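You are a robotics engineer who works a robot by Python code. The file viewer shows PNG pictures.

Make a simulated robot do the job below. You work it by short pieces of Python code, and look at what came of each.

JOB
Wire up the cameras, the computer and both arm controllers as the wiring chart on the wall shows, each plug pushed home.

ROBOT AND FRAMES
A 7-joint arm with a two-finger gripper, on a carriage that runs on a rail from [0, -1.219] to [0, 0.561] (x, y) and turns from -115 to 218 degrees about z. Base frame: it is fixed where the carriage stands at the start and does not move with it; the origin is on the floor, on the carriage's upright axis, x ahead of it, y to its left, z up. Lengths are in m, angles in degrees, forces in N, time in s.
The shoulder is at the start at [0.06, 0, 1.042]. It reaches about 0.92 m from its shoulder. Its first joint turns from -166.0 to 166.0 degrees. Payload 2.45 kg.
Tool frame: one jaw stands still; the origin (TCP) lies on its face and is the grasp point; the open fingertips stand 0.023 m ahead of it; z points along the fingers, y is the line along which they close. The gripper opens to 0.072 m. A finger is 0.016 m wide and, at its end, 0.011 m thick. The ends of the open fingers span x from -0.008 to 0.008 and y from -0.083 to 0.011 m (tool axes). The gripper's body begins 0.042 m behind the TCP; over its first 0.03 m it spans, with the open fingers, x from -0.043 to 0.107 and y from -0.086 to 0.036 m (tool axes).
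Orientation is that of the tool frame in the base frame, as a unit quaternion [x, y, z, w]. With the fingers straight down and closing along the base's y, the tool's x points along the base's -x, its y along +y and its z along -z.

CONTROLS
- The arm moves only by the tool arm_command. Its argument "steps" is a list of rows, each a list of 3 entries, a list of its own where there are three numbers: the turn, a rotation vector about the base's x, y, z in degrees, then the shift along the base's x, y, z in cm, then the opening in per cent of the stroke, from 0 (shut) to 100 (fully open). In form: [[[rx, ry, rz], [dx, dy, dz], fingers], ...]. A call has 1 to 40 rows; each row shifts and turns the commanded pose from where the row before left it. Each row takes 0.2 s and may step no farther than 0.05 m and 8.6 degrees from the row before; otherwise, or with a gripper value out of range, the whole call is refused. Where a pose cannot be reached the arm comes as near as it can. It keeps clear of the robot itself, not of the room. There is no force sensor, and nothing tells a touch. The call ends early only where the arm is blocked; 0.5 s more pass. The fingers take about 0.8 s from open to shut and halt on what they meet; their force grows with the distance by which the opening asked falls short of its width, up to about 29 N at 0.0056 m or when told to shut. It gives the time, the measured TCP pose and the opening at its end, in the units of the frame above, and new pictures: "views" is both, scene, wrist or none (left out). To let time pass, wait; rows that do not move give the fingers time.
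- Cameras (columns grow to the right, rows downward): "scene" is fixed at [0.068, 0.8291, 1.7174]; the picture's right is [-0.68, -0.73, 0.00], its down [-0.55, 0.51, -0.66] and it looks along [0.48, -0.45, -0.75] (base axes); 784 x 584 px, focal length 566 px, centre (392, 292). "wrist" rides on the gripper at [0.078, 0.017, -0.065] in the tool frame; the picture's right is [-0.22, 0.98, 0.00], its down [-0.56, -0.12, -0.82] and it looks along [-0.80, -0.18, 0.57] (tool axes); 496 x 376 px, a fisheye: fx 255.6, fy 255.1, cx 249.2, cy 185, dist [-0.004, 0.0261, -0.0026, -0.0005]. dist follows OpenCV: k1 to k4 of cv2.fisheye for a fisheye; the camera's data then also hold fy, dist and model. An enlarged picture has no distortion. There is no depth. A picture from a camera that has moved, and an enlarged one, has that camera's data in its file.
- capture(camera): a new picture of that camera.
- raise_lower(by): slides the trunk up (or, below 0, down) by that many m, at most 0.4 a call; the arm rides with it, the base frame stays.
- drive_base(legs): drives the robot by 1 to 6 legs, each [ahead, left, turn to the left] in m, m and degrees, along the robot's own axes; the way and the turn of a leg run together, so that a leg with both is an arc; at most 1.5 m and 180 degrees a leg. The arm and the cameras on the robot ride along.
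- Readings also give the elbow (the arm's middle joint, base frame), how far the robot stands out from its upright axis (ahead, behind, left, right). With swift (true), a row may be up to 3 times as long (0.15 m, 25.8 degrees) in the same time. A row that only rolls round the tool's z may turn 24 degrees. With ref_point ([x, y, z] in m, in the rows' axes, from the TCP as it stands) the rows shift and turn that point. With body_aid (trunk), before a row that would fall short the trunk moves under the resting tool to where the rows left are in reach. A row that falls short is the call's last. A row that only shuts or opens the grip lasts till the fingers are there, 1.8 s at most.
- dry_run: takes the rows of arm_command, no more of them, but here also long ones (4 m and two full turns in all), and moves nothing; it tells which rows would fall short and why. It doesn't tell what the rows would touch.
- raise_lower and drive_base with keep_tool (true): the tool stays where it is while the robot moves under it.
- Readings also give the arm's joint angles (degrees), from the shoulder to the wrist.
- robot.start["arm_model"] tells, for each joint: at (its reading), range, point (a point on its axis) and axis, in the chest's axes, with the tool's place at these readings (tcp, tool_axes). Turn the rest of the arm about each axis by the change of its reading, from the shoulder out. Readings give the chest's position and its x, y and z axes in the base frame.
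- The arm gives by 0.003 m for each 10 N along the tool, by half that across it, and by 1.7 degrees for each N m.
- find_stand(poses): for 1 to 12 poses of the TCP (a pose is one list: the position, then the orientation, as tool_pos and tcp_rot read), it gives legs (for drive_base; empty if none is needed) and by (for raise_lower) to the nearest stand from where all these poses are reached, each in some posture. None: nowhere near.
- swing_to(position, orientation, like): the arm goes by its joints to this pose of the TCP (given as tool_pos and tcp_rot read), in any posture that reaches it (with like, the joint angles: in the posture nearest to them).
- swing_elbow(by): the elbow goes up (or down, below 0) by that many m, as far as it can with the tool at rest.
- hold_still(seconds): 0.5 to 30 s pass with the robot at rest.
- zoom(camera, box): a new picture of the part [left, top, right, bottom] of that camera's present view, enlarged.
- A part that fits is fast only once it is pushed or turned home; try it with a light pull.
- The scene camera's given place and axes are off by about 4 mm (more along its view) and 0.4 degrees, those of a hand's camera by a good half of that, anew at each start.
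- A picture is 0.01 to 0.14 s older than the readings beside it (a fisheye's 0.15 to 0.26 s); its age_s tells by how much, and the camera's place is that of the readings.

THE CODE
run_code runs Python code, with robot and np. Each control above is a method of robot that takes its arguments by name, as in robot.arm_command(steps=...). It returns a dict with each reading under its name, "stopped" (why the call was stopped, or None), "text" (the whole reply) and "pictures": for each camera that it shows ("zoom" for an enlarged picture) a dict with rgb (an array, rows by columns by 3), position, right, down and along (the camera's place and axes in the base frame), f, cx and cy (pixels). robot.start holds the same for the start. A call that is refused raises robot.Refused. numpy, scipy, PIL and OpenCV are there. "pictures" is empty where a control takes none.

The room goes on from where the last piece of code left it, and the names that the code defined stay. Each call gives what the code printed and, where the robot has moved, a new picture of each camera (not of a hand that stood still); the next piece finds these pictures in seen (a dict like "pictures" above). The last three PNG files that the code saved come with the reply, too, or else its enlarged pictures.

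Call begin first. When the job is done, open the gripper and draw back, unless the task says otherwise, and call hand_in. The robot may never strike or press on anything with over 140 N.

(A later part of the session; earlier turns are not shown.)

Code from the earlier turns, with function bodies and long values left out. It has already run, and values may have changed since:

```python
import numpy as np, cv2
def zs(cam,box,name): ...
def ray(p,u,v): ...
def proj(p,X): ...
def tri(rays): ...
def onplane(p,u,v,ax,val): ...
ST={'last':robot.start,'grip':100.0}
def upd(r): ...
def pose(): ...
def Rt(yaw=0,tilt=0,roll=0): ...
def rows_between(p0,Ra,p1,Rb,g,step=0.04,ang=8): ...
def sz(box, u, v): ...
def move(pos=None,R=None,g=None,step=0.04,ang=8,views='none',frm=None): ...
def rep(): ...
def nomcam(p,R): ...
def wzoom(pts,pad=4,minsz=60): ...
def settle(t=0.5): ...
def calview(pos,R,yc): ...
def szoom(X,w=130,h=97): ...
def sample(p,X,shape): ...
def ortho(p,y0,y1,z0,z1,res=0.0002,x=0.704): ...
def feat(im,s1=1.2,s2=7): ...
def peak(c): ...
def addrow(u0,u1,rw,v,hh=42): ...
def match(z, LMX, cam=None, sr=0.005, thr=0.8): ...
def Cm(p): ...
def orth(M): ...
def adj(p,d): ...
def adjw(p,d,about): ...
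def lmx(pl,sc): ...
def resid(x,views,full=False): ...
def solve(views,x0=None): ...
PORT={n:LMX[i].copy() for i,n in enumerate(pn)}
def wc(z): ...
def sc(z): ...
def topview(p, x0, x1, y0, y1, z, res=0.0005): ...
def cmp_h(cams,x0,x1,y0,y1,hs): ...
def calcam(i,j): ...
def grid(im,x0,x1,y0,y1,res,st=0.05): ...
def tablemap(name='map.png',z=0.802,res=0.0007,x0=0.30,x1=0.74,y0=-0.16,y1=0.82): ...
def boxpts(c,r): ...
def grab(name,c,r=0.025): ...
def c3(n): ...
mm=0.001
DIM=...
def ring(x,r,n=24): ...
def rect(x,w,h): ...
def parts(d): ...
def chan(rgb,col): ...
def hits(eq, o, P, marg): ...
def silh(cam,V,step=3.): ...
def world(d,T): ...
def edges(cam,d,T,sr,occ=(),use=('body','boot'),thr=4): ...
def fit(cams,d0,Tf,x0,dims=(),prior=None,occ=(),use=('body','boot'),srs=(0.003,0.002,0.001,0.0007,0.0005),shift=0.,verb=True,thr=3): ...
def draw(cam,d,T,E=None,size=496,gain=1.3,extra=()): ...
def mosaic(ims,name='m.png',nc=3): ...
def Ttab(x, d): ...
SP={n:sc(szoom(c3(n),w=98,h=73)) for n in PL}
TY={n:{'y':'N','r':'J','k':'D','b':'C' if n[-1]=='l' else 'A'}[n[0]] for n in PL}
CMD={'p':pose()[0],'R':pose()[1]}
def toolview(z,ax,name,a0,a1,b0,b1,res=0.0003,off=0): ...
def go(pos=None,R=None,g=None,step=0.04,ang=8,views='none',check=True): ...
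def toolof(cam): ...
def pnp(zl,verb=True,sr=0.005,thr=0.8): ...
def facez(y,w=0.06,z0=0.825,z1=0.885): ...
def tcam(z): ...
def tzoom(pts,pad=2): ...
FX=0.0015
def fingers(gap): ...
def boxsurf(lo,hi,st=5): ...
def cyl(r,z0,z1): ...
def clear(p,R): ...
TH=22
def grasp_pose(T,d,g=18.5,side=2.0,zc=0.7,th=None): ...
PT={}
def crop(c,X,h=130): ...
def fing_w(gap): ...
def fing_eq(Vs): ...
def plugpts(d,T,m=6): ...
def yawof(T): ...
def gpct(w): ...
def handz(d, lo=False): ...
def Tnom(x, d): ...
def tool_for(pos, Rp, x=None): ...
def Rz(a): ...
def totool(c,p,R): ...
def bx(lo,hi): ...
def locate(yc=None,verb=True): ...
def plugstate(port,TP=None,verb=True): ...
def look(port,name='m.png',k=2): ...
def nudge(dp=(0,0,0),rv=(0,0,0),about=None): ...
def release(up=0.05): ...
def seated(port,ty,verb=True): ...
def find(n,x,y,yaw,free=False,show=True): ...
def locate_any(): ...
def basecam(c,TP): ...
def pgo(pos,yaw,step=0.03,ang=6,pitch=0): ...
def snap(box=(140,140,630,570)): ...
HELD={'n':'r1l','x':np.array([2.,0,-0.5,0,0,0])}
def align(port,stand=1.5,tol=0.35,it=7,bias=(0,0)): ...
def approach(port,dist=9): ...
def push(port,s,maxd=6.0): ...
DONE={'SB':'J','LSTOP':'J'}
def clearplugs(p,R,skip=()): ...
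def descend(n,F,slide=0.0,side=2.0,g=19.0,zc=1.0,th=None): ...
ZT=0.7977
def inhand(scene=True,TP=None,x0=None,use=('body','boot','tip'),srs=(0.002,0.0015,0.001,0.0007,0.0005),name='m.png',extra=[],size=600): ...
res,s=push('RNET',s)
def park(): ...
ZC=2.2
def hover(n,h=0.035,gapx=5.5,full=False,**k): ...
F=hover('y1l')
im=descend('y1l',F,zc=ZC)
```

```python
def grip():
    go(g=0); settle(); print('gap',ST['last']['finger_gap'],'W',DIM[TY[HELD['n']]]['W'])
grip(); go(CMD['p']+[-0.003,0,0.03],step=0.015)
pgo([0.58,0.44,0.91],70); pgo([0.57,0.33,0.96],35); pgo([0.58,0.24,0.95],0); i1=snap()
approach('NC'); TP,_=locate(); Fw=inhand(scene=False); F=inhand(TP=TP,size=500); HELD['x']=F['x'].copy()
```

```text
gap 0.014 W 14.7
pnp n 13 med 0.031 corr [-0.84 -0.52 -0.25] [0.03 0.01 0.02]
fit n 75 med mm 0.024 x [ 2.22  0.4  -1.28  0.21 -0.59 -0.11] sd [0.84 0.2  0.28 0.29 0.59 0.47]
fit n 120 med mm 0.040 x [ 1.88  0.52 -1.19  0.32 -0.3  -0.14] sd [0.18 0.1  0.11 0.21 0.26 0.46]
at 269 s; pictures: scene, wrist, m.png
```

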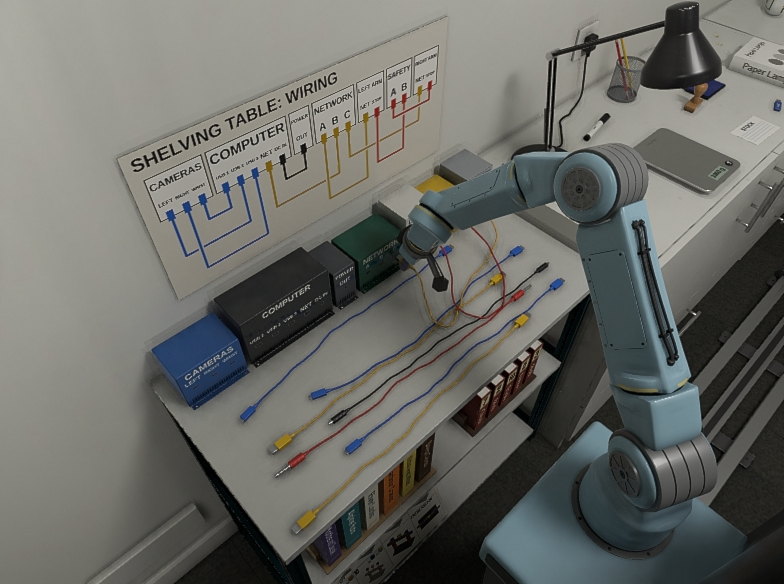

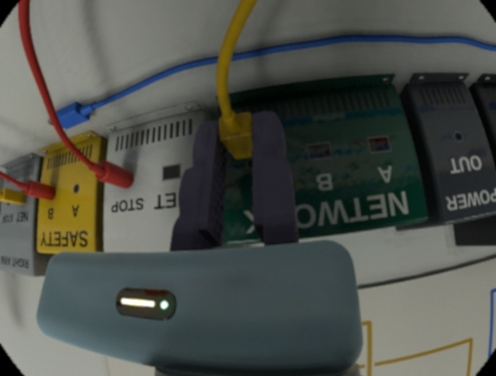

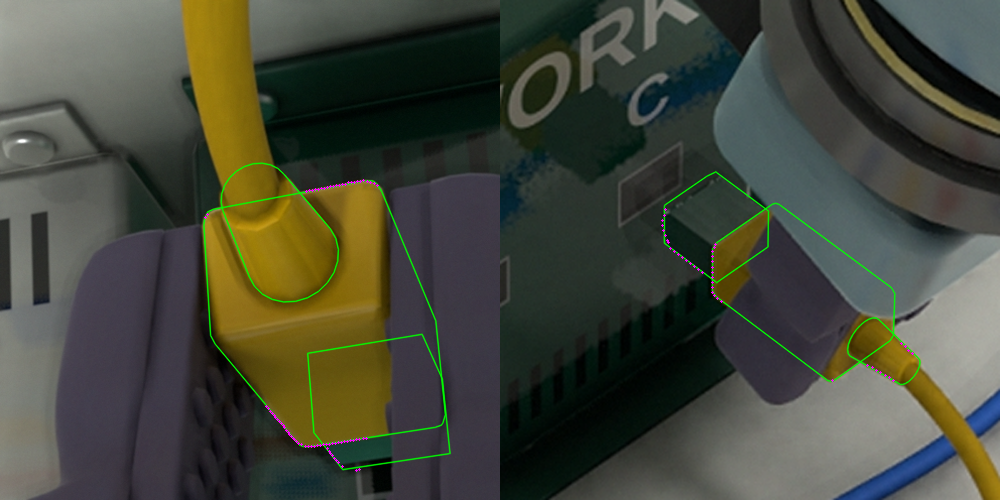

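```python
def finish(port,**k):
    print('clear',clear(*tool_for(PORT[port],np.eye(3))),clearplugs(*tool_for(PORT[port],np.eye(3))))
    s=align(port,**k); res,s=push(port,s)
    if res=='home':
        release(); DONE[port]=TY[HELD['n']]; park(); mosaic([seated(port,DONE[port])],'m2.png'); tablemap()
    else: look(port,'m2.png')
    return res
finish('NC')
```

```text
clear 16.8 [('LSTOP', 56.2), ('SB', 119.8)]
n 13 tip-port [-7.18 -1.12 -0.12] ang [-0.43 -0.18  0.37] shoulder -20.38 true-cmd [ 0.47 -1.65 -0.46] gap 0.014
n 12 tip-port [-1.9   0.34  0.08] ang [-0.45 -0.22  0.41] shoulder -15.10 true-cmd [ 0.75 -1.34 -0.41] gap 0.014
n 13 tip-port [ 0.25 -0.21 -0.07] ang [-0.44 -0.22  0.38] shoulder -12.95 true-cmd [ 1.41 -1.86 -0.56] gap 0.014
n 14 tip-port [ 1.77 -0.14 -0.07] ang [-0.46 -0.27  0.38] shoulder -11.43 true-cmd [ 1.41 -1.79 -0.59] gap 0.014
n 14 tip-port [ 2.87 -0.23  0.17] ang [-0.45 -0.29  0.37] shoulder -10.32 true-cmd [ 1.01 -1.87 -0.36] gap 0.014
n 14 tip-port [ 3.75 -0.07  0.19] ang [-0.44 -0.19  0.35] shoulder -9.45 true-cmd [ 0.42 -1.7  -0.27] gap 0.014
n 14 tip-port [ 6.19 -0.06  0.19] ang [-0.43 -0.15  0.33] shoulder -7.01 true-cmd [-0.12 -1.68 -0.25] gap 0.014
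n 13 tip-port [ 7.86 -0.05  0.2 ] ang [-0.44 -0.03  0.23] shoulder -5.34 true-cmd [-1.4  -1.6  -0.16] gap 0.014
n 13 tip-port [ 9.52 -0.06  0.18] ang [-0.37 -0.07 -0.01] shoulder -3.68 true-cmd [-2.56 -1.47  0.45] gap 0.014
n 13 tip-port [11.52 -0.09  0.2 ] ang [-0.34 -0.27  0.12] shoulder -1.68 true-cmd [-1.95 -1.59  0.32] gap 0.0136
n 13 tip-port [12.77 -0.09  0.16] ang [-0.31 -0.17  0.18] shoulder -0.43 true-cmd [-1.97 -1.65  0.36] gap 0.0135
n 13 tip-port [13.57 -0.08  0.17] ang [-0.38 -0.12  0.12] shoulder 0.37 true-cmd [-2.45 -1.57  0.39] gap 0.0135
n 13 tip-port [13.53 -0.08  0.13] ang [-0.35 -0.07  0.12] shoulder 0.33 true-cmd [-3.77 -1.58  0.39] gap 0.0135
n 13 tip-port [13.58 -0.09  0.11] ang [-0.35  0.05  0.06] shoulder 0.38 true-cmd [-4.97 -1.55  0.47] gap 0.0135
HOME 0.38
n 13 tip-port [13.51 -0.07  0.17] ang [-0.31 -0.19  0.29] shoulder 0.31 true-cmd [ 0.41 -1.71 -0.28] gap 0.0135
n 13 tip-port [13.5  -0.06  0.18] ang [-0.32 -0.27  0.24] shoulder 0.30 true-cmd [ 1.18 -1.66 -0.33] gap 0.0135
n 13 tip-port [13.51 -0.06  0.15] ang [-0.33 -0.13  0.14] shoulder 0.31 true-cmd [-0.35 -1.58 -0.27] gap 0.0135
NC shoulder mm 0.02 [-0.34  1.03] med 0.07
at 291 s; pictures: scene, wrist, m2.png, map.png
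```

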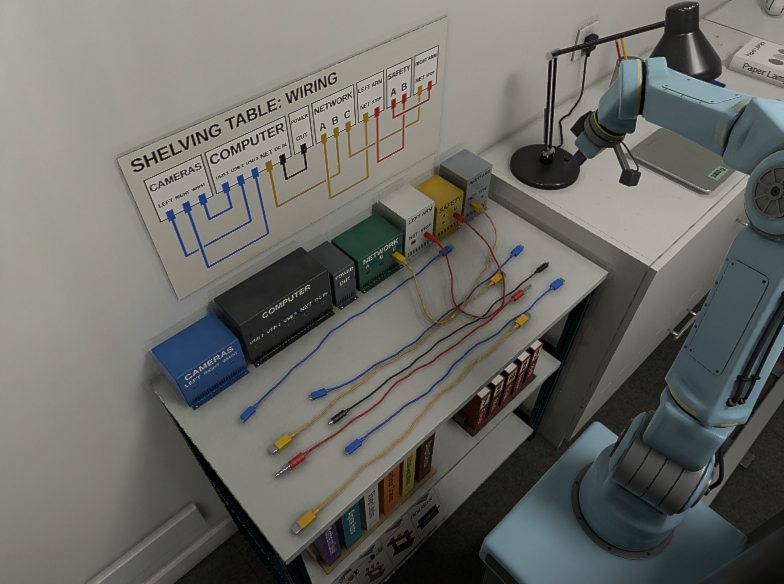

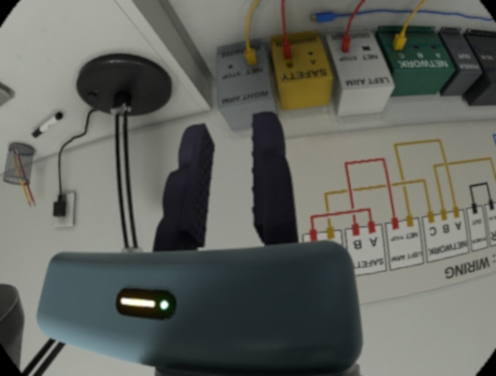

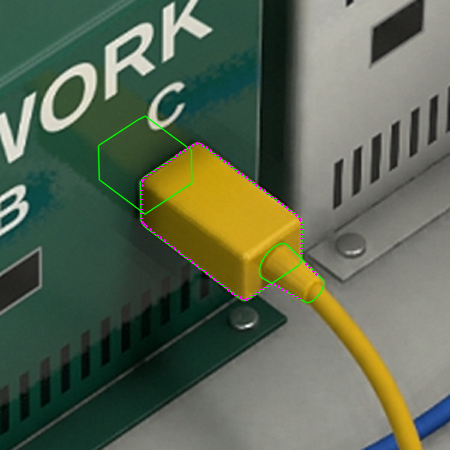

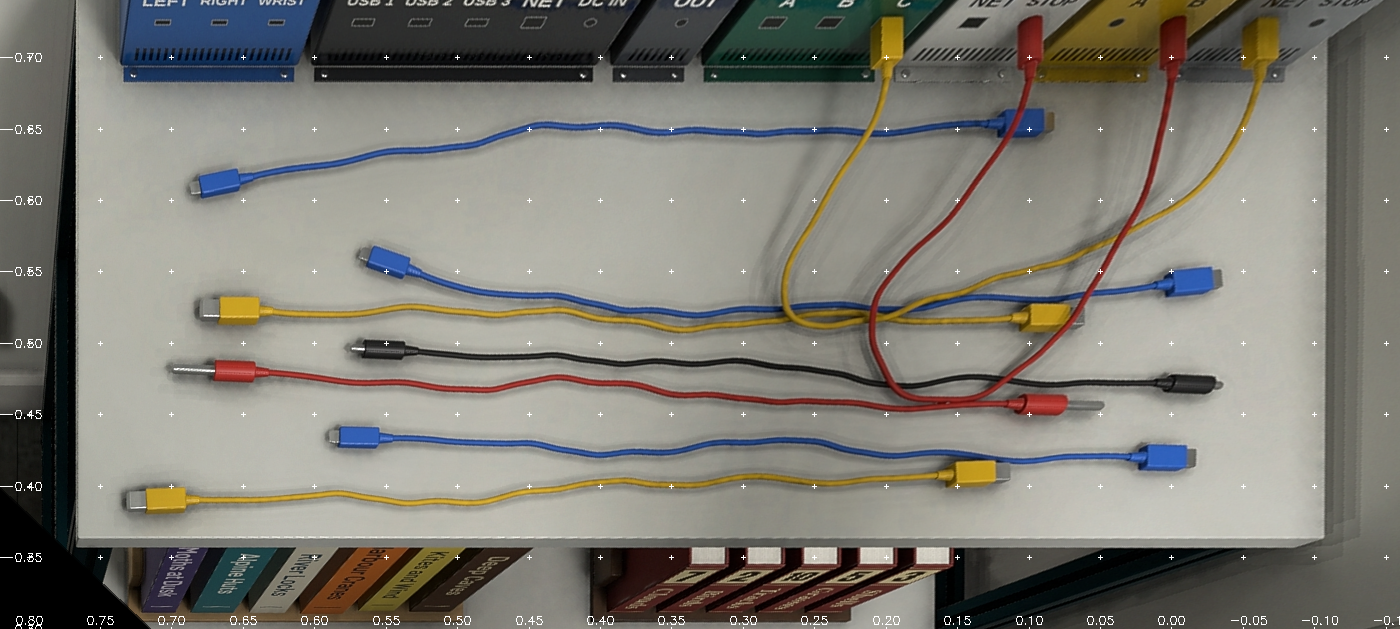

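```python
def tippose(x,y,yaw,zc=2.6,th=None):
    # TCP pose with the fixed finger's face end at x,y
    th=TH if th is None else th; R=Rt(yaw,th); return np.array([x,y,ZT+(zc+8*np.sin(np.radians(th)))*mm])-R@np.array([FX,0,0.023]),R
im=find('r2r',0.457,0.080,-92.5)
p,R=tippose(0.450,0.034,-92); go([0.46,0.05,0.93],R,g=1); go(p+[0,0,0.02]); go(p,step=0.008); rep()
go(p+[0.030,0,0],step=0.008); go(p+[0.025,0,0.001]); go(p+[0.02,0,0.05],step=0.02)
F=hover('r2r',h=0.04)
```

```text
fit n 87 med mm 0.141 x [455.74  79.79 -91.63] sd [0.11 0.12 0.29]
pos [0.4509 0.04   0.8254] err mm [ 0.6478 -1.2208  0.216 ] deg [-0.0163 -0.0217  0.1882] gap 0.0002 q [30.7, 33.0, 6.3, 119.3, -63.0, 34.1, 105.7]
clear 179.0 [('NC', 151.7), ('LSTOP', 155.2)]
pos [0.4647 0.1034 0.8633] err mm [-0.4116 -1.6622 -1.584 ] deg [-0.0969 -0.1001 -0.1708] gap 0.0188 q [26.1, 27.7, 11.0, 120.1, -59.1, 42.6, 104.4]
pnp n 4 med 0.024 corr [ 0.17  0.79 -0.23] [0.09 0.02 0.01]
true-cmd [-0.16 -0.93 -0.74]
fit n 203 med mm 0.163 x [455.3   80.98 -91.3    1.48  -0.1   -0.  ] sd [0.07 0.12 0.19 0.13 0.36 0.01]
scene est [455.7  79.8 804.2] -91.6
at 300 s; pictures: scene, wrist, m.png
```

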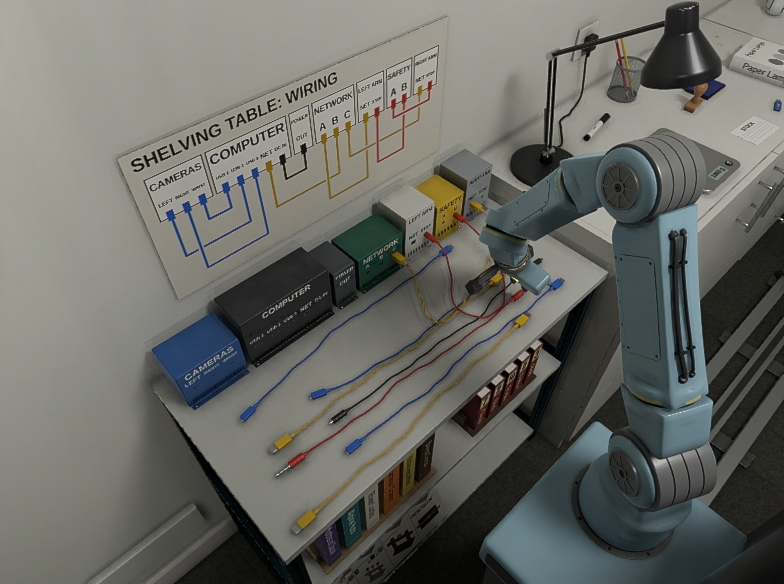

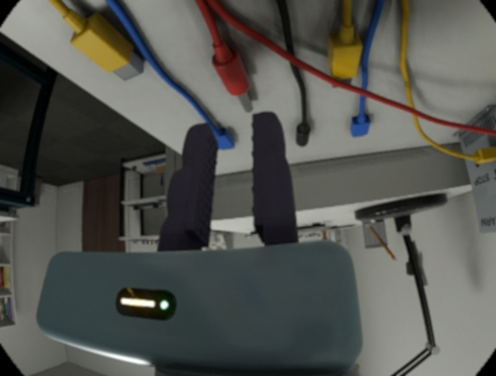

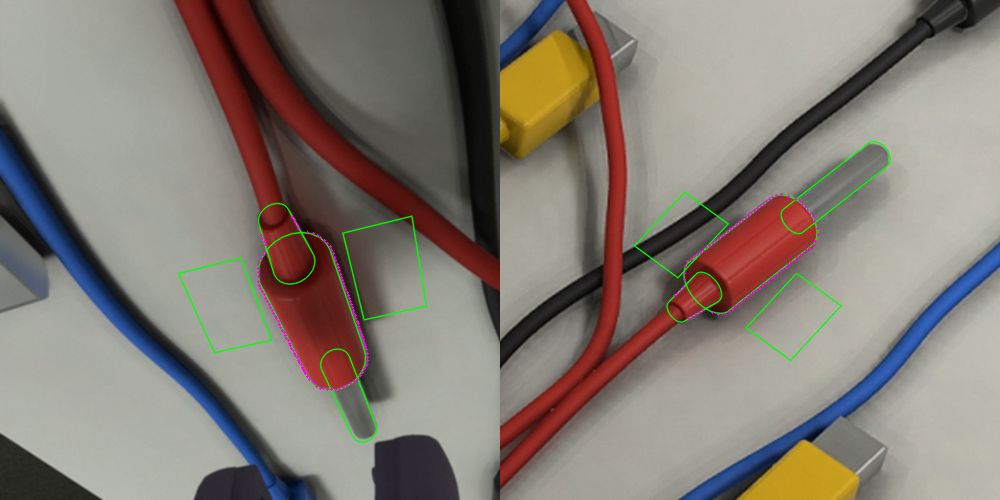

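```python
im=descend('r2r',F,zc=ZC,slide=0.012); mosaic([im],'m2.png')
grip()
if abs(ST['last']['finger_gap']-0.0124)>0.0006: raise RuntimeError('odd gap')
go(CMD['p']+[-0.004,-0.01,0.025],step=0.012)
pgo([0.46,0.02,0.87],-85); pgo([0.53,-0.05,0.90],-50); pgo([0.60,-0.06,0.89],-10)
approach('RSTOP'); TP,_=locate(); Fw=inhand(scene=False); F=inhand(TP=TP,size=500); HELD['x']=F['x'].copy()
```

```text
pos [0.4652 0.105  0.8257] err mm [ 0.5485 -2.9585  0.916 ] deg [-0.1741  0.0728 -0.0298] gap 0.0188 q [22.5, 32.0, 7.1, 121.7, -63.4, 36.8, 112.9]
pnp n 3 med 0.013 corr [-0.07  0.03 -0.32] [ 0.06  0.03 -0.01]
true-cmd [ 0.41 -1.7   0.09]
gap 0.0125 W 13.1
pnp n 4 med 0.043 corr [-0.1   0.84  0.  ] [-0.01  0.02  0.05]
fit n 86 med mm 0.038 x [ 0.24  0.36 -0.04 -0.08 -0.73  0.  ] sd [0.73 0.19 0.28 0.29 0.57 0.01]
fit n 152 med mm 0.112 x [ 1.01  0.16 -0.71 -0.12 -0.33 -0.  ] sd [0.15 0.16 0.17 0.24 0.24 0.01]
at 313 s; pictures: scene, wrist, m2.png, m.png
```

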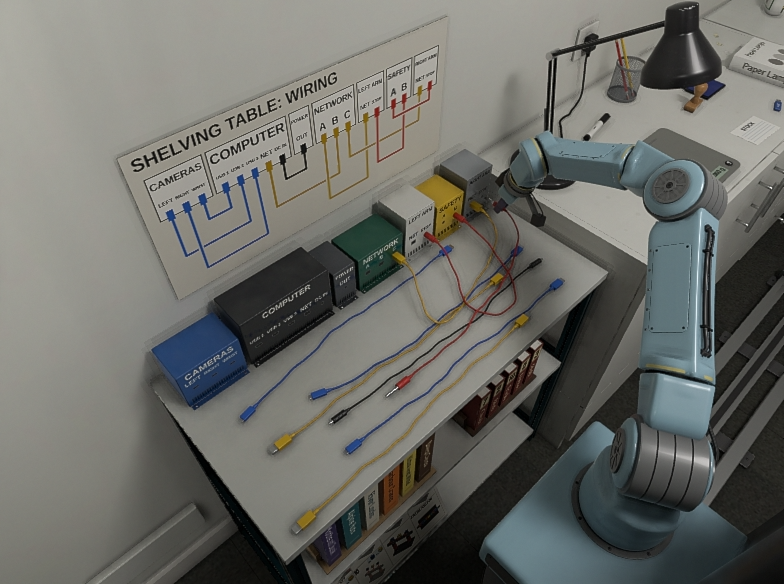

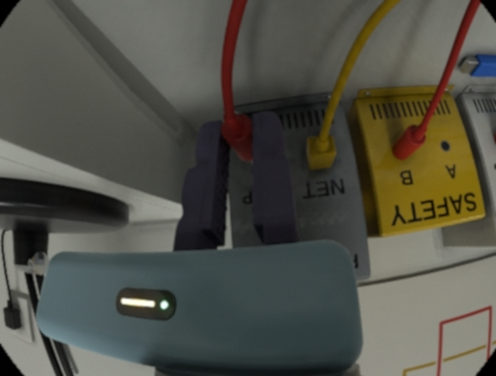

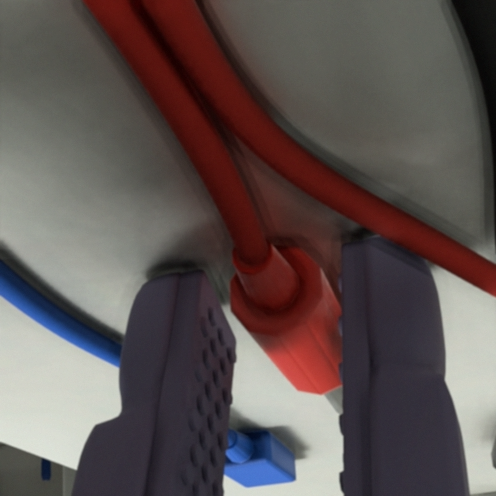

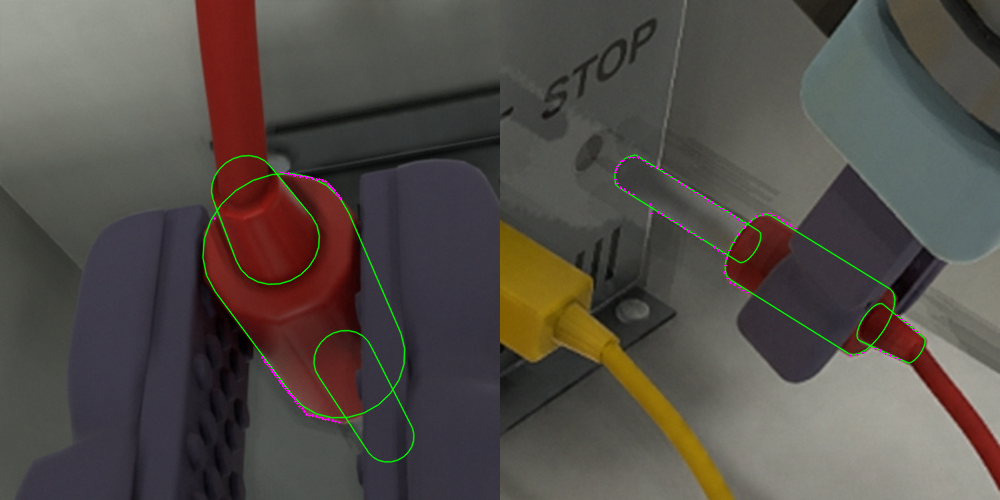

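```python
def locate(yc=None,verb=True):
    p,R=pose(); yc=p[1]-0.007 if yc is None else yc
    rg=[(0.012,0.10),(-0.11,-0.02)]
    if yc<0.0: rg=[(-0.005,0.075),(0.07,0.16)]+([(-0.07,-0.015)] if yc>-0.04 else [])
    if yc>0.66: rg=[(-0.09,-0.012),(-0.17,-0.08)]+([(0.005,0.06)] if yc<0.70 else [])
    zl=[wzoom([[0.695,yc+a,b] for a in aa for b in (0.83,0.885)]) for aa in rg]
    cs,x,n=pnp(zl,verb=verb); 
    return toolof(cs[0]),n
TP,_=locate(); F=inhand(TP=TP,size=500); HELD['x']=F['x'].copy()
finish('RSTOP')
```

```text
pnp n 10 med 0.039 corr [0.02 0.77 0.03] [-0.08  0.03  0.08]
fit n 148 med mm 0.142 x [ 0.96  0.15 -0.81 -0.19 -0.19 -0.  ] sd [0.16 0.17 0.18 0.24 0.25 0.01]
clear 6.1 [('RNET', 11.5), ('SB', 70.2)]
n 10 tip-port [-6.97 -0.98  0.07] ang [-0.22 -0.09 -0.12] shoulder -36.27 true-cmd [ 1.59 -1.03 -0.65] gap 0.0125
n 10 tip-port [-1.98  0.1  -0.29] ang [-0.21 -0.08 -0.05] shoulder -31.28 true-cmd [ 1.81 -1.01 -0.92] gap 0.0125
n 10 tip-port [-0.46 -0.36 -0.14] ang [-0.22 -0.1  -0.13] shoulder -29.76 true-cmd [ 1.83 -1.38 -0.79] gap 0.0125
n 10 tip-port [ 0.97 -0.36 -0.21] ang [-0.2  -0.11 -0.16] shoulder -28.33 true-cmd [ 1.76 -1.36 -0.87] gap 0.0125
n 10 tip-port [ 2.49 -0.14 -0.22] ang [-0.19 -0.16 -0.13] shoulder -26.81 true-cmd [ 1.76 -1.17 -0.94] gap 0.0125
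n 10 tip-port [ 3.15 -0.26 -0.04] ang [-0.15 -0.08  0.06] shoulder -26.15 true-cmd [ 0.92 -1.49 -0.67] gap 0.0125
n 10 tip-port [ 5.94 -0.09 -0.01] ang [-0.16 -0.07  0.15] shoulder -23.36 true-cmd [ 0.71 -1.4  -0.63] gap 0.0125
n 10 tip-port [ 9.44  0.04 -0.  ] ang [-0.14 -0.1   0.19] shoulder -19.86 true-cmd [ 1.27 -1.32 -0.33] gap 0.0125
n 10 tip-port [11.01  0.01  0.01] ang [-0.14  0.01  0.09] shoulder -18.29 true-cmd [-0.12 -1.26 -0.21] gap 0.0125
n 10 tip-port [14.66  0.04 -0.04] ang [-0.1  -0.06  0.14] shoulder -14.64 true-cmd [ 0.51 -1.28 -0.33] gap 0.0125
n 10 tip-port [16.76 -0.02 -0.01] ang [-0.06 -0.08  0.05] shoulder -12.54 true-cmd [-0.38 -1.27 -0.31] gap 0.0125
n 10 tip-port [18.64 -0.02  0.01] ang [ 0.15 -0.47 -0.2 ] shoulder -10.65 true-cmd [-1.53 -1.1  -0.32] gap 0.0125
n 10 tip-port [19.91 -0.03 -0.03] ang [ 0.22 -0.28 -0.23] shoulder -9.39 true-cmd [-3.2  -1.1  -0.16] gap 0.0125
n 9 tip-port [24.12 -0.09  0.08] ang [ 0.12 -0.33 -0.36] shoulder -5.17 true-cmd [-1.99 -1.01 -0.12] gap 0.0125
n 9 tip-port [27.76 -0.05 -0.01] ang [ 0.18 -0.33 -0.26] shoulder -1.54 true-cmd [-1.36 -1.08 -0.19] gap 0.0125
n 9 tip-port [28.74 -0.08  0.06] ang [ 0.15 -0.34 -0.31] shoulder -0.56 true-cmd [-1.68 -1.05 -0.14] gap 0.0125
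n 9 tip-port [29.78 -0.03 -0.01] ang [ 0.23 -0.23 -0.14] shoulder 0.48 true-cmd [-1.92 -1.2  -0.1 ] gap 0.0125
n 9 tip-port [29.8  -0.07 -0.03] ang [ 0.21 -0.19 -0.23] shoulder 0.50 true-cmd [-3.18 -1.14 -0.08] gap 0.0125
n 9 tip-port [29.76 -0.12 -0.02] ang [ 0.28 -0.16 -0.26] shoulder 0.46 true-cmd [-4.5  -1.19 -0.03] gap 0.0125
HOME 0.46
n 9 tip-port [29.74 -0.02 -0.01] ang [ 0.15 -0.18 -0.16] shoulder 0.44 true-cmd [ 1.62 -1.14 -0.7 ] gap 0.0125
n 9 tip-port [29.7   0.   -0.04] ang [ 0.16 -0.09 -0.12] shoulder 0.40 true-cmd [ 2.4  -1.16 -0.64] gap 0.0125
n 9 tip-port [29.74  0.01 -0.06] ang [ 0.23 -0.   -0.1 ] shoulder 0.44 true-cmd [ 0.87 -1.19 -0.57] gap 0.0125
RSTOP shoulder mm 0.42 [ 0.16 -0.12] med 0.26
at 342 s; pictures: scene, wrist, m.png, m2.png, map.png
```

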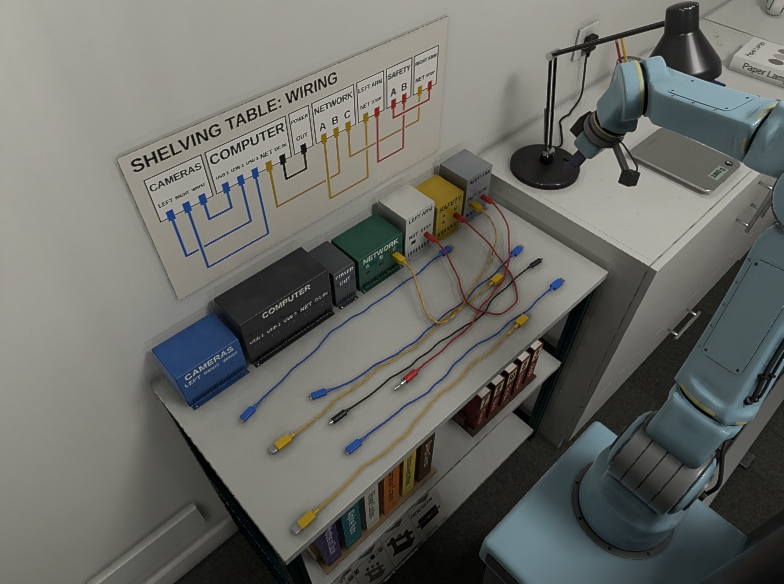

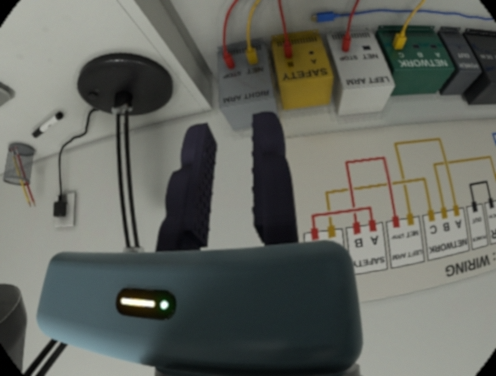

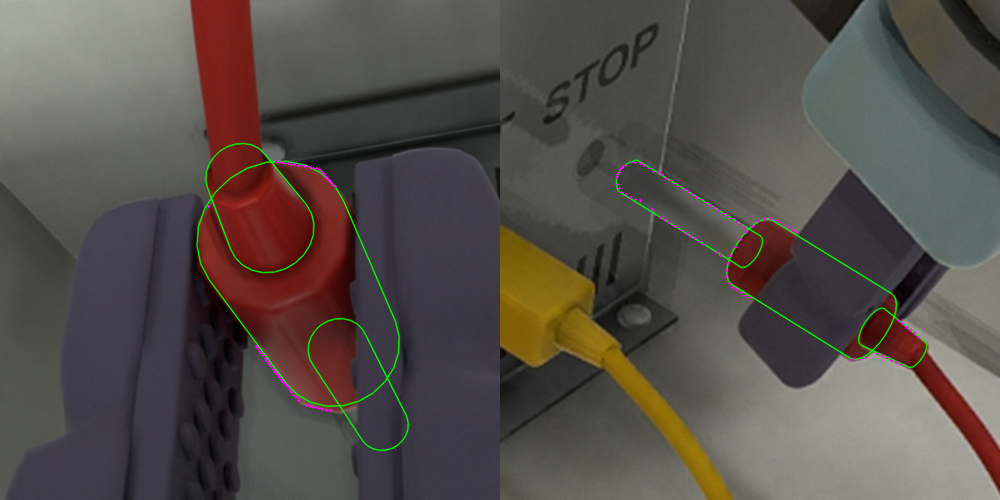

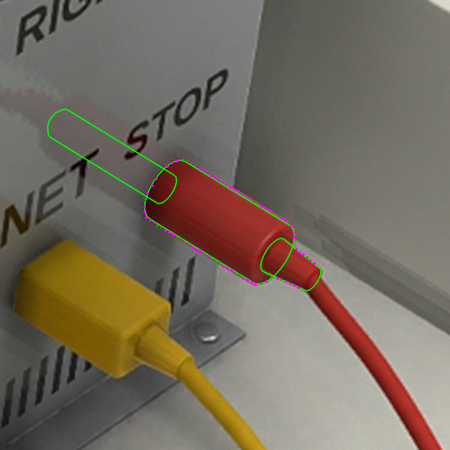

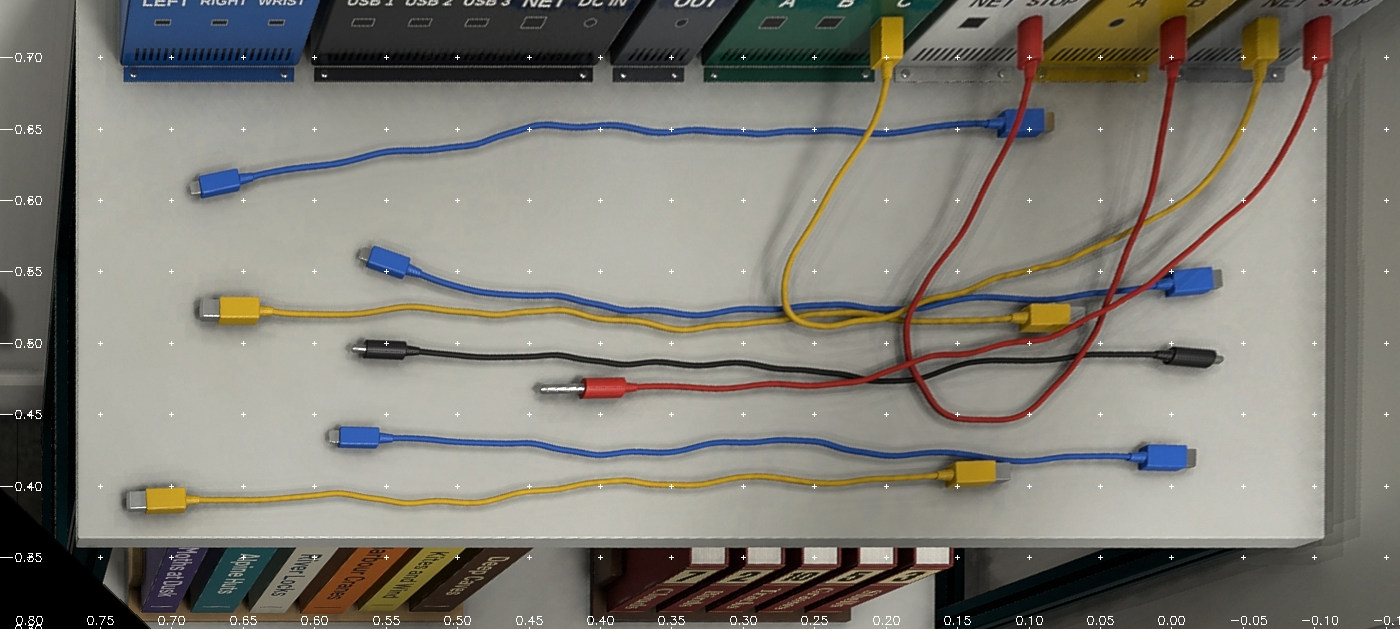

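```python
z=sc(szoom([0.49,0.13,0.805],w=130,h=97)); mosaic([np.clip(z['rgb']*1.4,0,255).astype(np.uint8)],'m2.png')
im=find('r2l',0.469,0.413,90)
p,R=tippose(0.468,0.460,90); go([0.48,0.25,0.97],Rt(40,TH),g=1); go(p+[0,0,0.06],R); go(p+[0,0,0.015]); go(p,step=0.008); rep()
go(p+[0.028,0,0],step=0.008); go(p+[0.023,0,0.001]); go(p+[0.02,0,0.05],step=0.02)
F=hover('r2l',h=0.04,gapx=5)
```

```text
fit n 101 med mm 0.101 x [467.49 413.93  91.  ] sd [0.09 0.13 0.26]
pos [0.4713 0.4526 0.824 ] err mm [ 3.3    -0.1748 -1.184 ] deg [-0.0636  0.0796  0.0155] gap 0.0 q [31.8, 48.5, 60.6, 123.0, -53.0, 33.1, -43.4]
clear 148.7 [('NC', 159.9), ('LSTOP', 235.6)]
pos [0.4606 0.387  0.8636] err mm [ 1.4055 -0.5596 -1.184 ] deg [-0.1587  0.0185 -0.2563] gap 0.018 q [46.8, 46.7, 70.0, 125.0, -50.2, 41.8, -56.1]
pnp n 11 med 0.069 corr [-0.2  -0.32 -0.05] [-0.07 -0.04  0.02]
true-cmd [ 1.31 -1.96 -0.51]
fit n 215 med mm 0.118 x [467.42 413.96  91.37   0.37  -0.98   0.  ] sd [0.07 0.11 0.27 0.14 0.57 0.01]
scene est [467.5 413.9 804.2] 91.0
at 351 s; pictures: scene, wrist, m2.png, m.png
```

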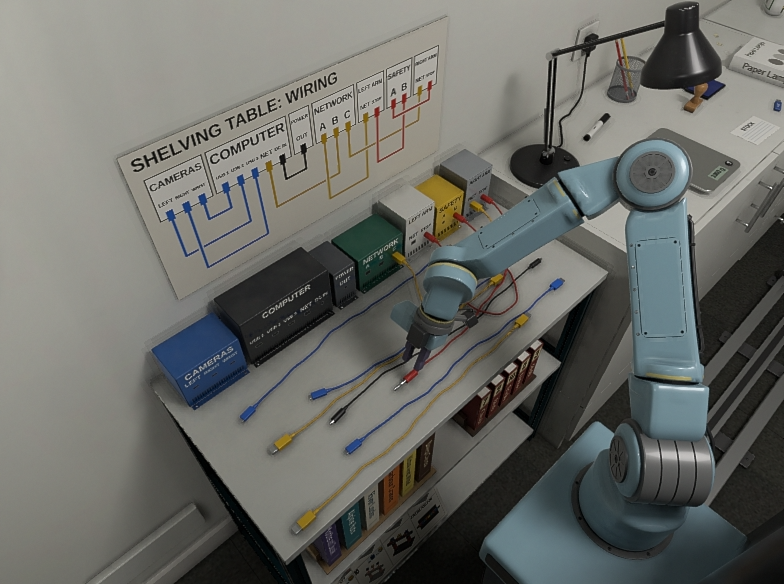

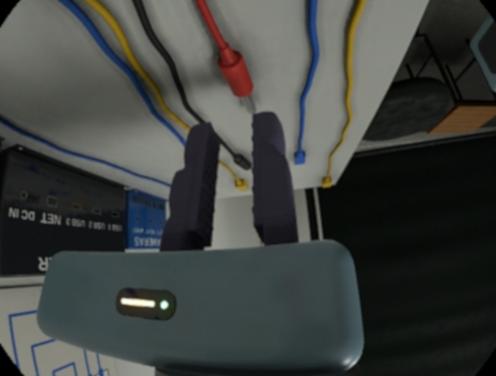

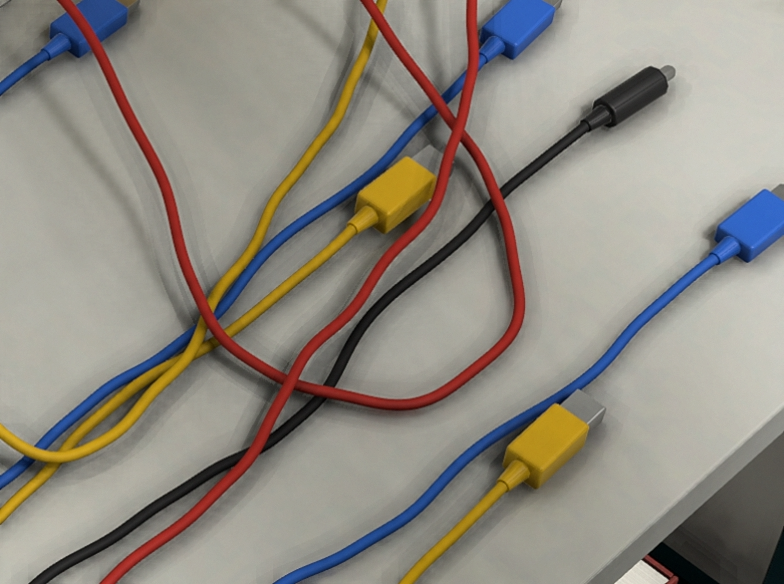

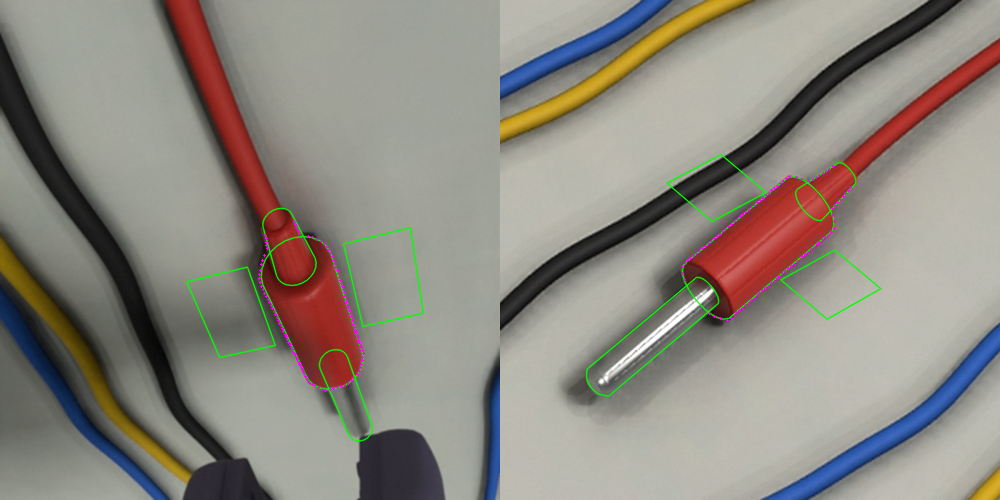

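```python
im=descend('r2l',F,zc=ZC); mosaic([im],'m2.png')
grip()
if abs(ST['last']['finger_gap']-0.0124)>0.0006: raise RuntimeError('odd gap')
go(CMD['p']+[0,0,0.03],step=0.015)
pgo([0.49,0.37,0.92],80); pgo([0.52,0.25,1.0],50); pgo([0.54,0.12,1.04],15); pgo([0.55,0.04,1.03],0); pgo([0.60,0.06,0.94],0,step=0.02)
approach('SA'); TP,_=locate(); F=inhand(TP=TP,size=500); HELD['x']=F['x'].copy()
```

```text
pos [0.4595 0.387  0.8239] err mm [ 0.9223 -1.9072 -0.684 ] deg [-0.2212 -0.1396 -0.2376] gap 0.018 q [42.8, 49.1, 63.5, 126.3, -53.5, 35.7, -52.6]
pnp n 6 med 0.103 corr [0.14 0.29 0.03] [-0.19 -0.08 -0.07]
true-cmd [ 2.5  -1.9  -0.18]
gap 0.0122 W 13.1
pnp n 6 med 0.026 corr [-0.03 -0.82 -0.06] [-0.03  0.   -0.06]
fit n 144 med mm 0.110 x [ 1.21  0.15 -0.88  0.01 -0.46  0.  ] sd [0.2  0.2  0.23 0.24 0.26 0.01]
at 365 s; pictures: scene, wrist, m2.png, m.png
```

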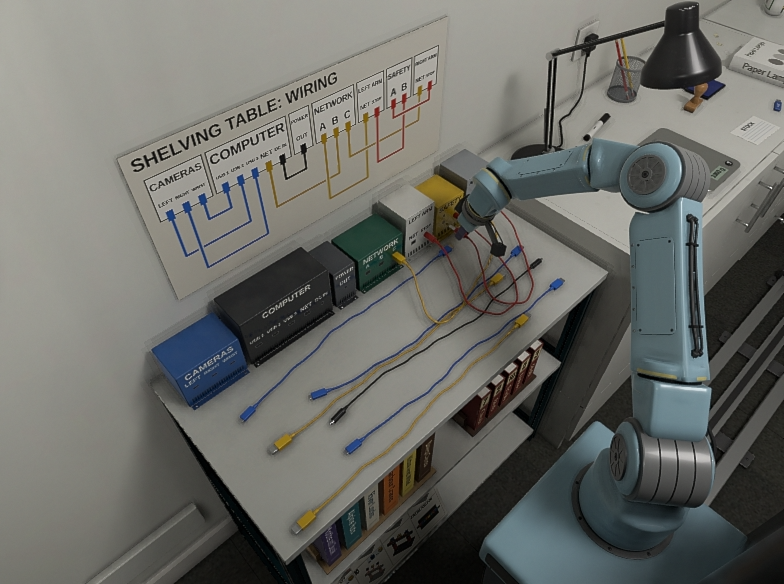

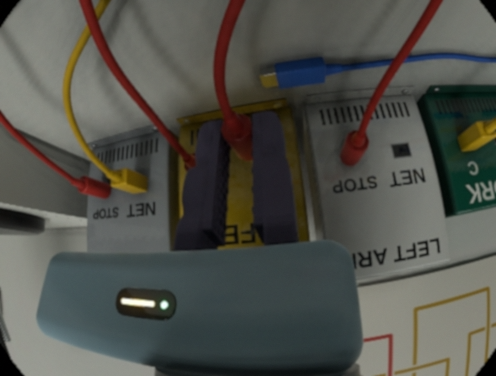

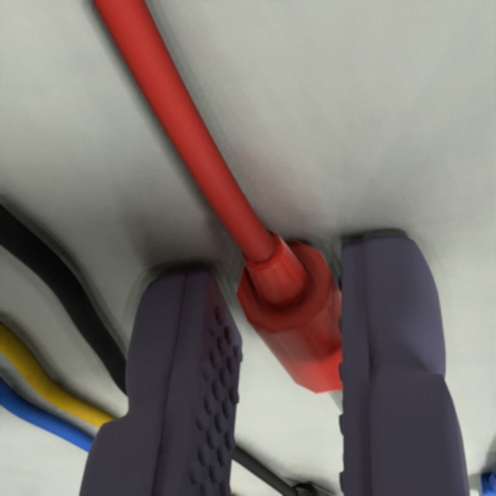

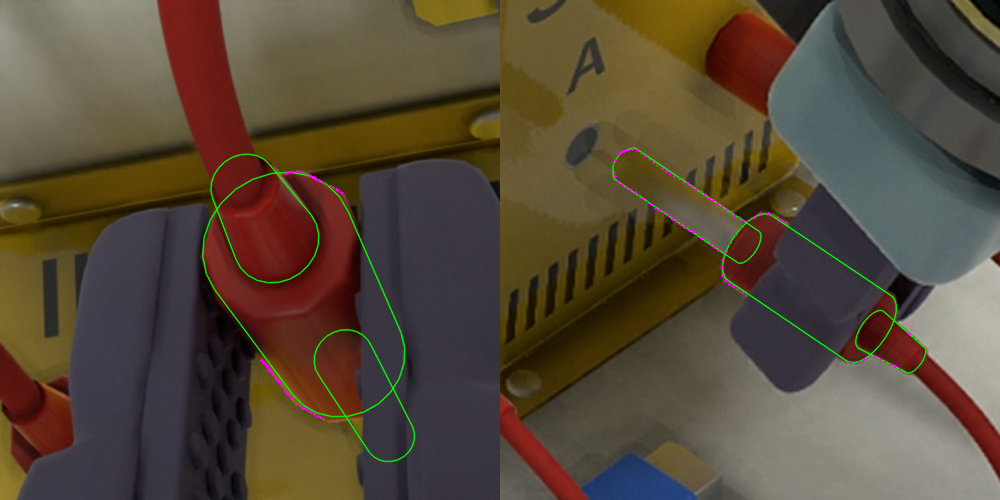

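```python
def locate(yc=None,verb=True):
    p,R=pose(); yc=p[1]-0.007 if yc is None else yc
    rg=[(0.012,0.10),(-0.11,-0.02)]
    if yc<0.0: rg=[(-0.005,0.075),(0.07,0.16)]+([(-0.07,-0.015)] if yc>-0.04 else [])
    if yc>0.66: rg=[(-0.09,-0.012),(-0.17,-0.08)]+([(0.005,0.06)] if yc<0.70 else [])
    zf=lambda rg:[wzoom([[0.695,yc+a,b] for a in aa for b in (0.83,0.885)]) for aa in rg]
    zl=zf(rg); cs,x,n=pnp(zl,verb=verb)
    if n<8 and 0<yc<0.66:
        zl+=zf([(0.08,0.17),(-0.17,-0.09)]); cs,x,n=pnp(zl,verb=verb)
    return toolof(cs[0]),n
finish('SA')
```

```text
clear 9.2 [('SB', 4.8), ('LSTOP', 32.0)]
n 18 tip-port [-7.54 -1.97  0.37] ang [-0.09  0.03  0.04] shoulder -36.84 true-cmd [ 0.92 -2.13 -0.01] gap 0.0122
n 18 tip-port [-2.05  0.5   0.05] ang [-0.07 -0.06  0.03] shoulder -31.35 true-cmd [ 1.04 -1.62 -0.05] gap 0.0122
n 15 tip-port [-1.2  -0.14  0.07] ang [-0.08 -0.14  0.01] shoulder -30.50 true-cmd [ 1.31 -1.84 -0.06] gap 0.0122
n 16 tip-port [ 0.24 -0.08 -0.03] ang [-0.08 -0.14  0.01] shoulder -29.06 true-cmd [ 1.25 -1.79 -0.16] gap 0.0122
n 14 tip-port [1.57 0.   0.  ] ang [-0.08 -0.15  0.03] shoulder -27.73 true-cmd [ 1.08 -1.72 -0.15] gap 0.0122
n 14 tip-port [ 3.04  0.2  -0.09] ang [-0.09 -0.16  0.03] shoulder -26.26 true-cmd [ 1.04 -1.51 -0.24] gap 0.0122
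n 14 tip-port [ 5.47  0.   -0.18] ang [-0.08 -0.09  0.03] shoulder -23.83 true-cmd [ 0.5  -1.72 -0.27] gap 0.0122
n 14 tip-port [ 8.64  0.02 -0.18] ang [-0.08 -0.18  0.02] shoulder -20.66 true-cmd [ 0.64 -1.69 -0.35] gap 0.0122
n 14 tip-port [10.81 -0.06 -0.01] ang [-0.02  0.02 -0.01] shoulder -18.49 true-cmd [-0.12 -1.77  0.02] gap 0.0122
n 14 tip-port [13.93 -0.07  0.04] ang [ 0.07 -0.56  0.07] shoulder -15.37 true-cmd [-0.11 -1.88 -0.08] gap 0.0122
n 13 tip-port [16.88 -0.05  0.06] ang [ 0.03 -0.52 -0.03] shoulder -12.42 true-cmd [-0.14 -1.75 -0.02] gap 0.0122
n 13 tip-port [18.28 -0.04  0.08] ang [ 0.06 -0.39 -0.13] shoulder -11.02 true-cmd [-1.69 -1.65  0.13] gap 0.0122
n 12 tip-port [19.75 -0.08  0.09] ang [ 0.23 -0.58 -0.22] shoulder -9.55 true-cmd [-3.16 -1.67  0.44] gap 0.0122
n 12 tip-port [23.48 -0.08  0.11] ang [ 0.19 -0.65 -0.22] shoulder -5.81 true-cmd [-2.45 -1.64  0.38] gap 0.0122
n 13 tip-port [27.12 -0.09  0.14] ang [ 0.17 -0.67 -0.19] shoulder -2.18 true-cmd [-1.82 -1.68  0.39] gap 0.0122
n 12 tip-port [28.48 -0.09  0.13] ang [ 0.17 -0.68 -0.2 ] shoulder -0.81 true-cmd [-1.76 -1.67  0.38] gap 0.0122
n 13 tip-port [29.52 -0.11  0.13] ang [ 0.15 -0.63 -0.25] shoulder 0.23 true-cmd [-2.   -1.63  0.42] gap 0.0122
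n 13 tip-port [29.77 -0.13  0.18] ang [ 0.16 -0.65 -0.24] shoulder 0.47 true-cmd [-3.06 -1.67  0.45] gap 0.0122
n 13 tip-port [29.8  -0.14  0.06] ang [ 0.2  -0.33 -0.27] shoulder 0.50 true-cmd [-4.22 -1.66  0.66] gap 0.0122
HOME 0.5
n 13 tip-port [29.77 -0.09  0.11] ang [ 0.05 -0.3  -0.21] shoulder 0.47 true-cmd [ 1.08 -1.63 -0.17] gap 0.0122
n 13 tip-port [29.79 -0.06  0.13] ang [ 0.06 -0.47 -0.14] shoulder 0.49 true-cmd [ 1.83 -1.67 -0.32] gap 0.0122
n 13 tip-port [29.77 -0.08  0.12] ang [ 0.11 -0.4  -0.14] shoulder 0.47 true-cmd [ 0.24 -1.71 -0.25] gap 0.0122
SA shoulder mm 0.35 [0.43 0.11] med 0.24
at 394 s; pictures: scene, wrist, m2.png, map.png
```

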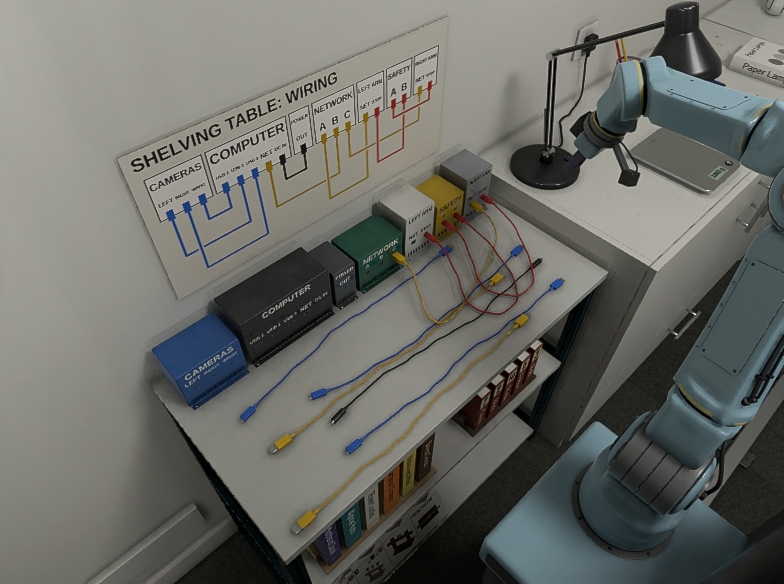

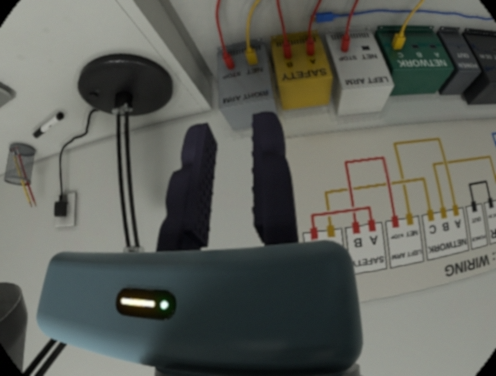

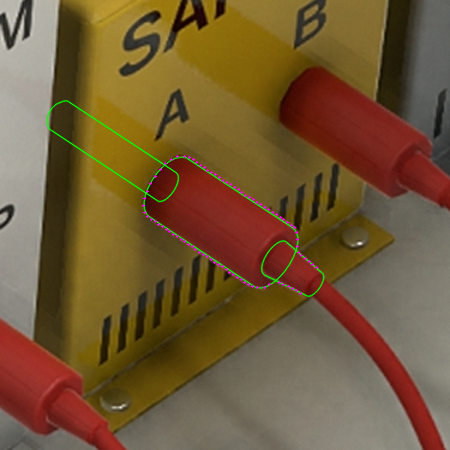

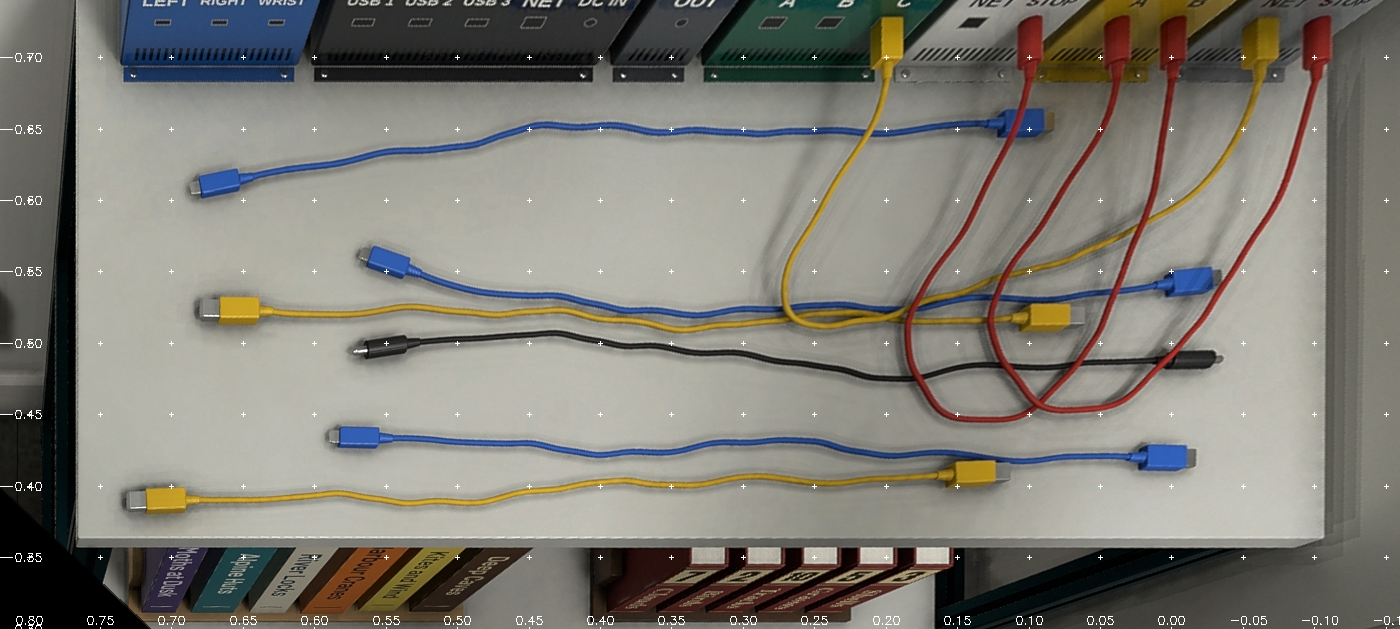

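```python
im=find('y2l',0.522,0.668,89.6)
go([0.50,0.35,1.0],Rt(40,TH)); go([0.51,0.62,0.92],Rt(85,TH))
F=hover('y2l'); im=descend('y2l',F,zc=ZC); mosaic([im],'m2.png')
grip()
if abs(ST['last']['finger_gap']-0.0139)>0.0007: raise RuntimeError('odd gap')
go(CMD['p']+[0,0.01,0.03],step=0.015)
pgo([0.515,0.74,0.90],90,step=0.015); i1=snap(); pgo([0.515,0.76,1.0],90,step=0.015); i2=snap()
mosaic([i1,i2],'m3.png')
```

```text
fit n 130 med mm 0.039 x [522.   667.74  89.61] sd [0.07 0.08 0.21]
clear 96.5 [('NC', 323.4), ('LSTOP', 410.0)]
pos [0.5143 0.6413 0.8579] err mm [ 2.0236 -0.981  -1.984 ] deg [ 0.1747 -0.0669 -0.1144] gap 0.021 q [3.6, 51.6, 56.1, 99.2, -50.4, 43.5, -37.0]
pnp n 14 med 0.055 corr [-0.44  1.07 -0.5 ] [-0.1  -0.07  0.03]
true-cmd [ 1.73 -1.97 -1.63]
fit n 266 med mm 0.048 x [522.13 667.71  89.42  -0.28   0.52   0.17] sd [0.05 0.07 0.18 0.09 0.34 0.47]
scene est [522.  667.7 803.6] 89.6
pos [0.5126 0.6427 0.8246] err mm [ 1.3924 -0.1558 -0.184 ] deg [ 0.1746 -0.0672  0.072 ] gap 0.021 q [2.5, 54.4, 54.0, 100.3, -53.4, 39.6, -33.4]
gap 0.014 W 14.7
at 408 s; pictures: scene, wrist, m.png, m2.png, m3.png
```

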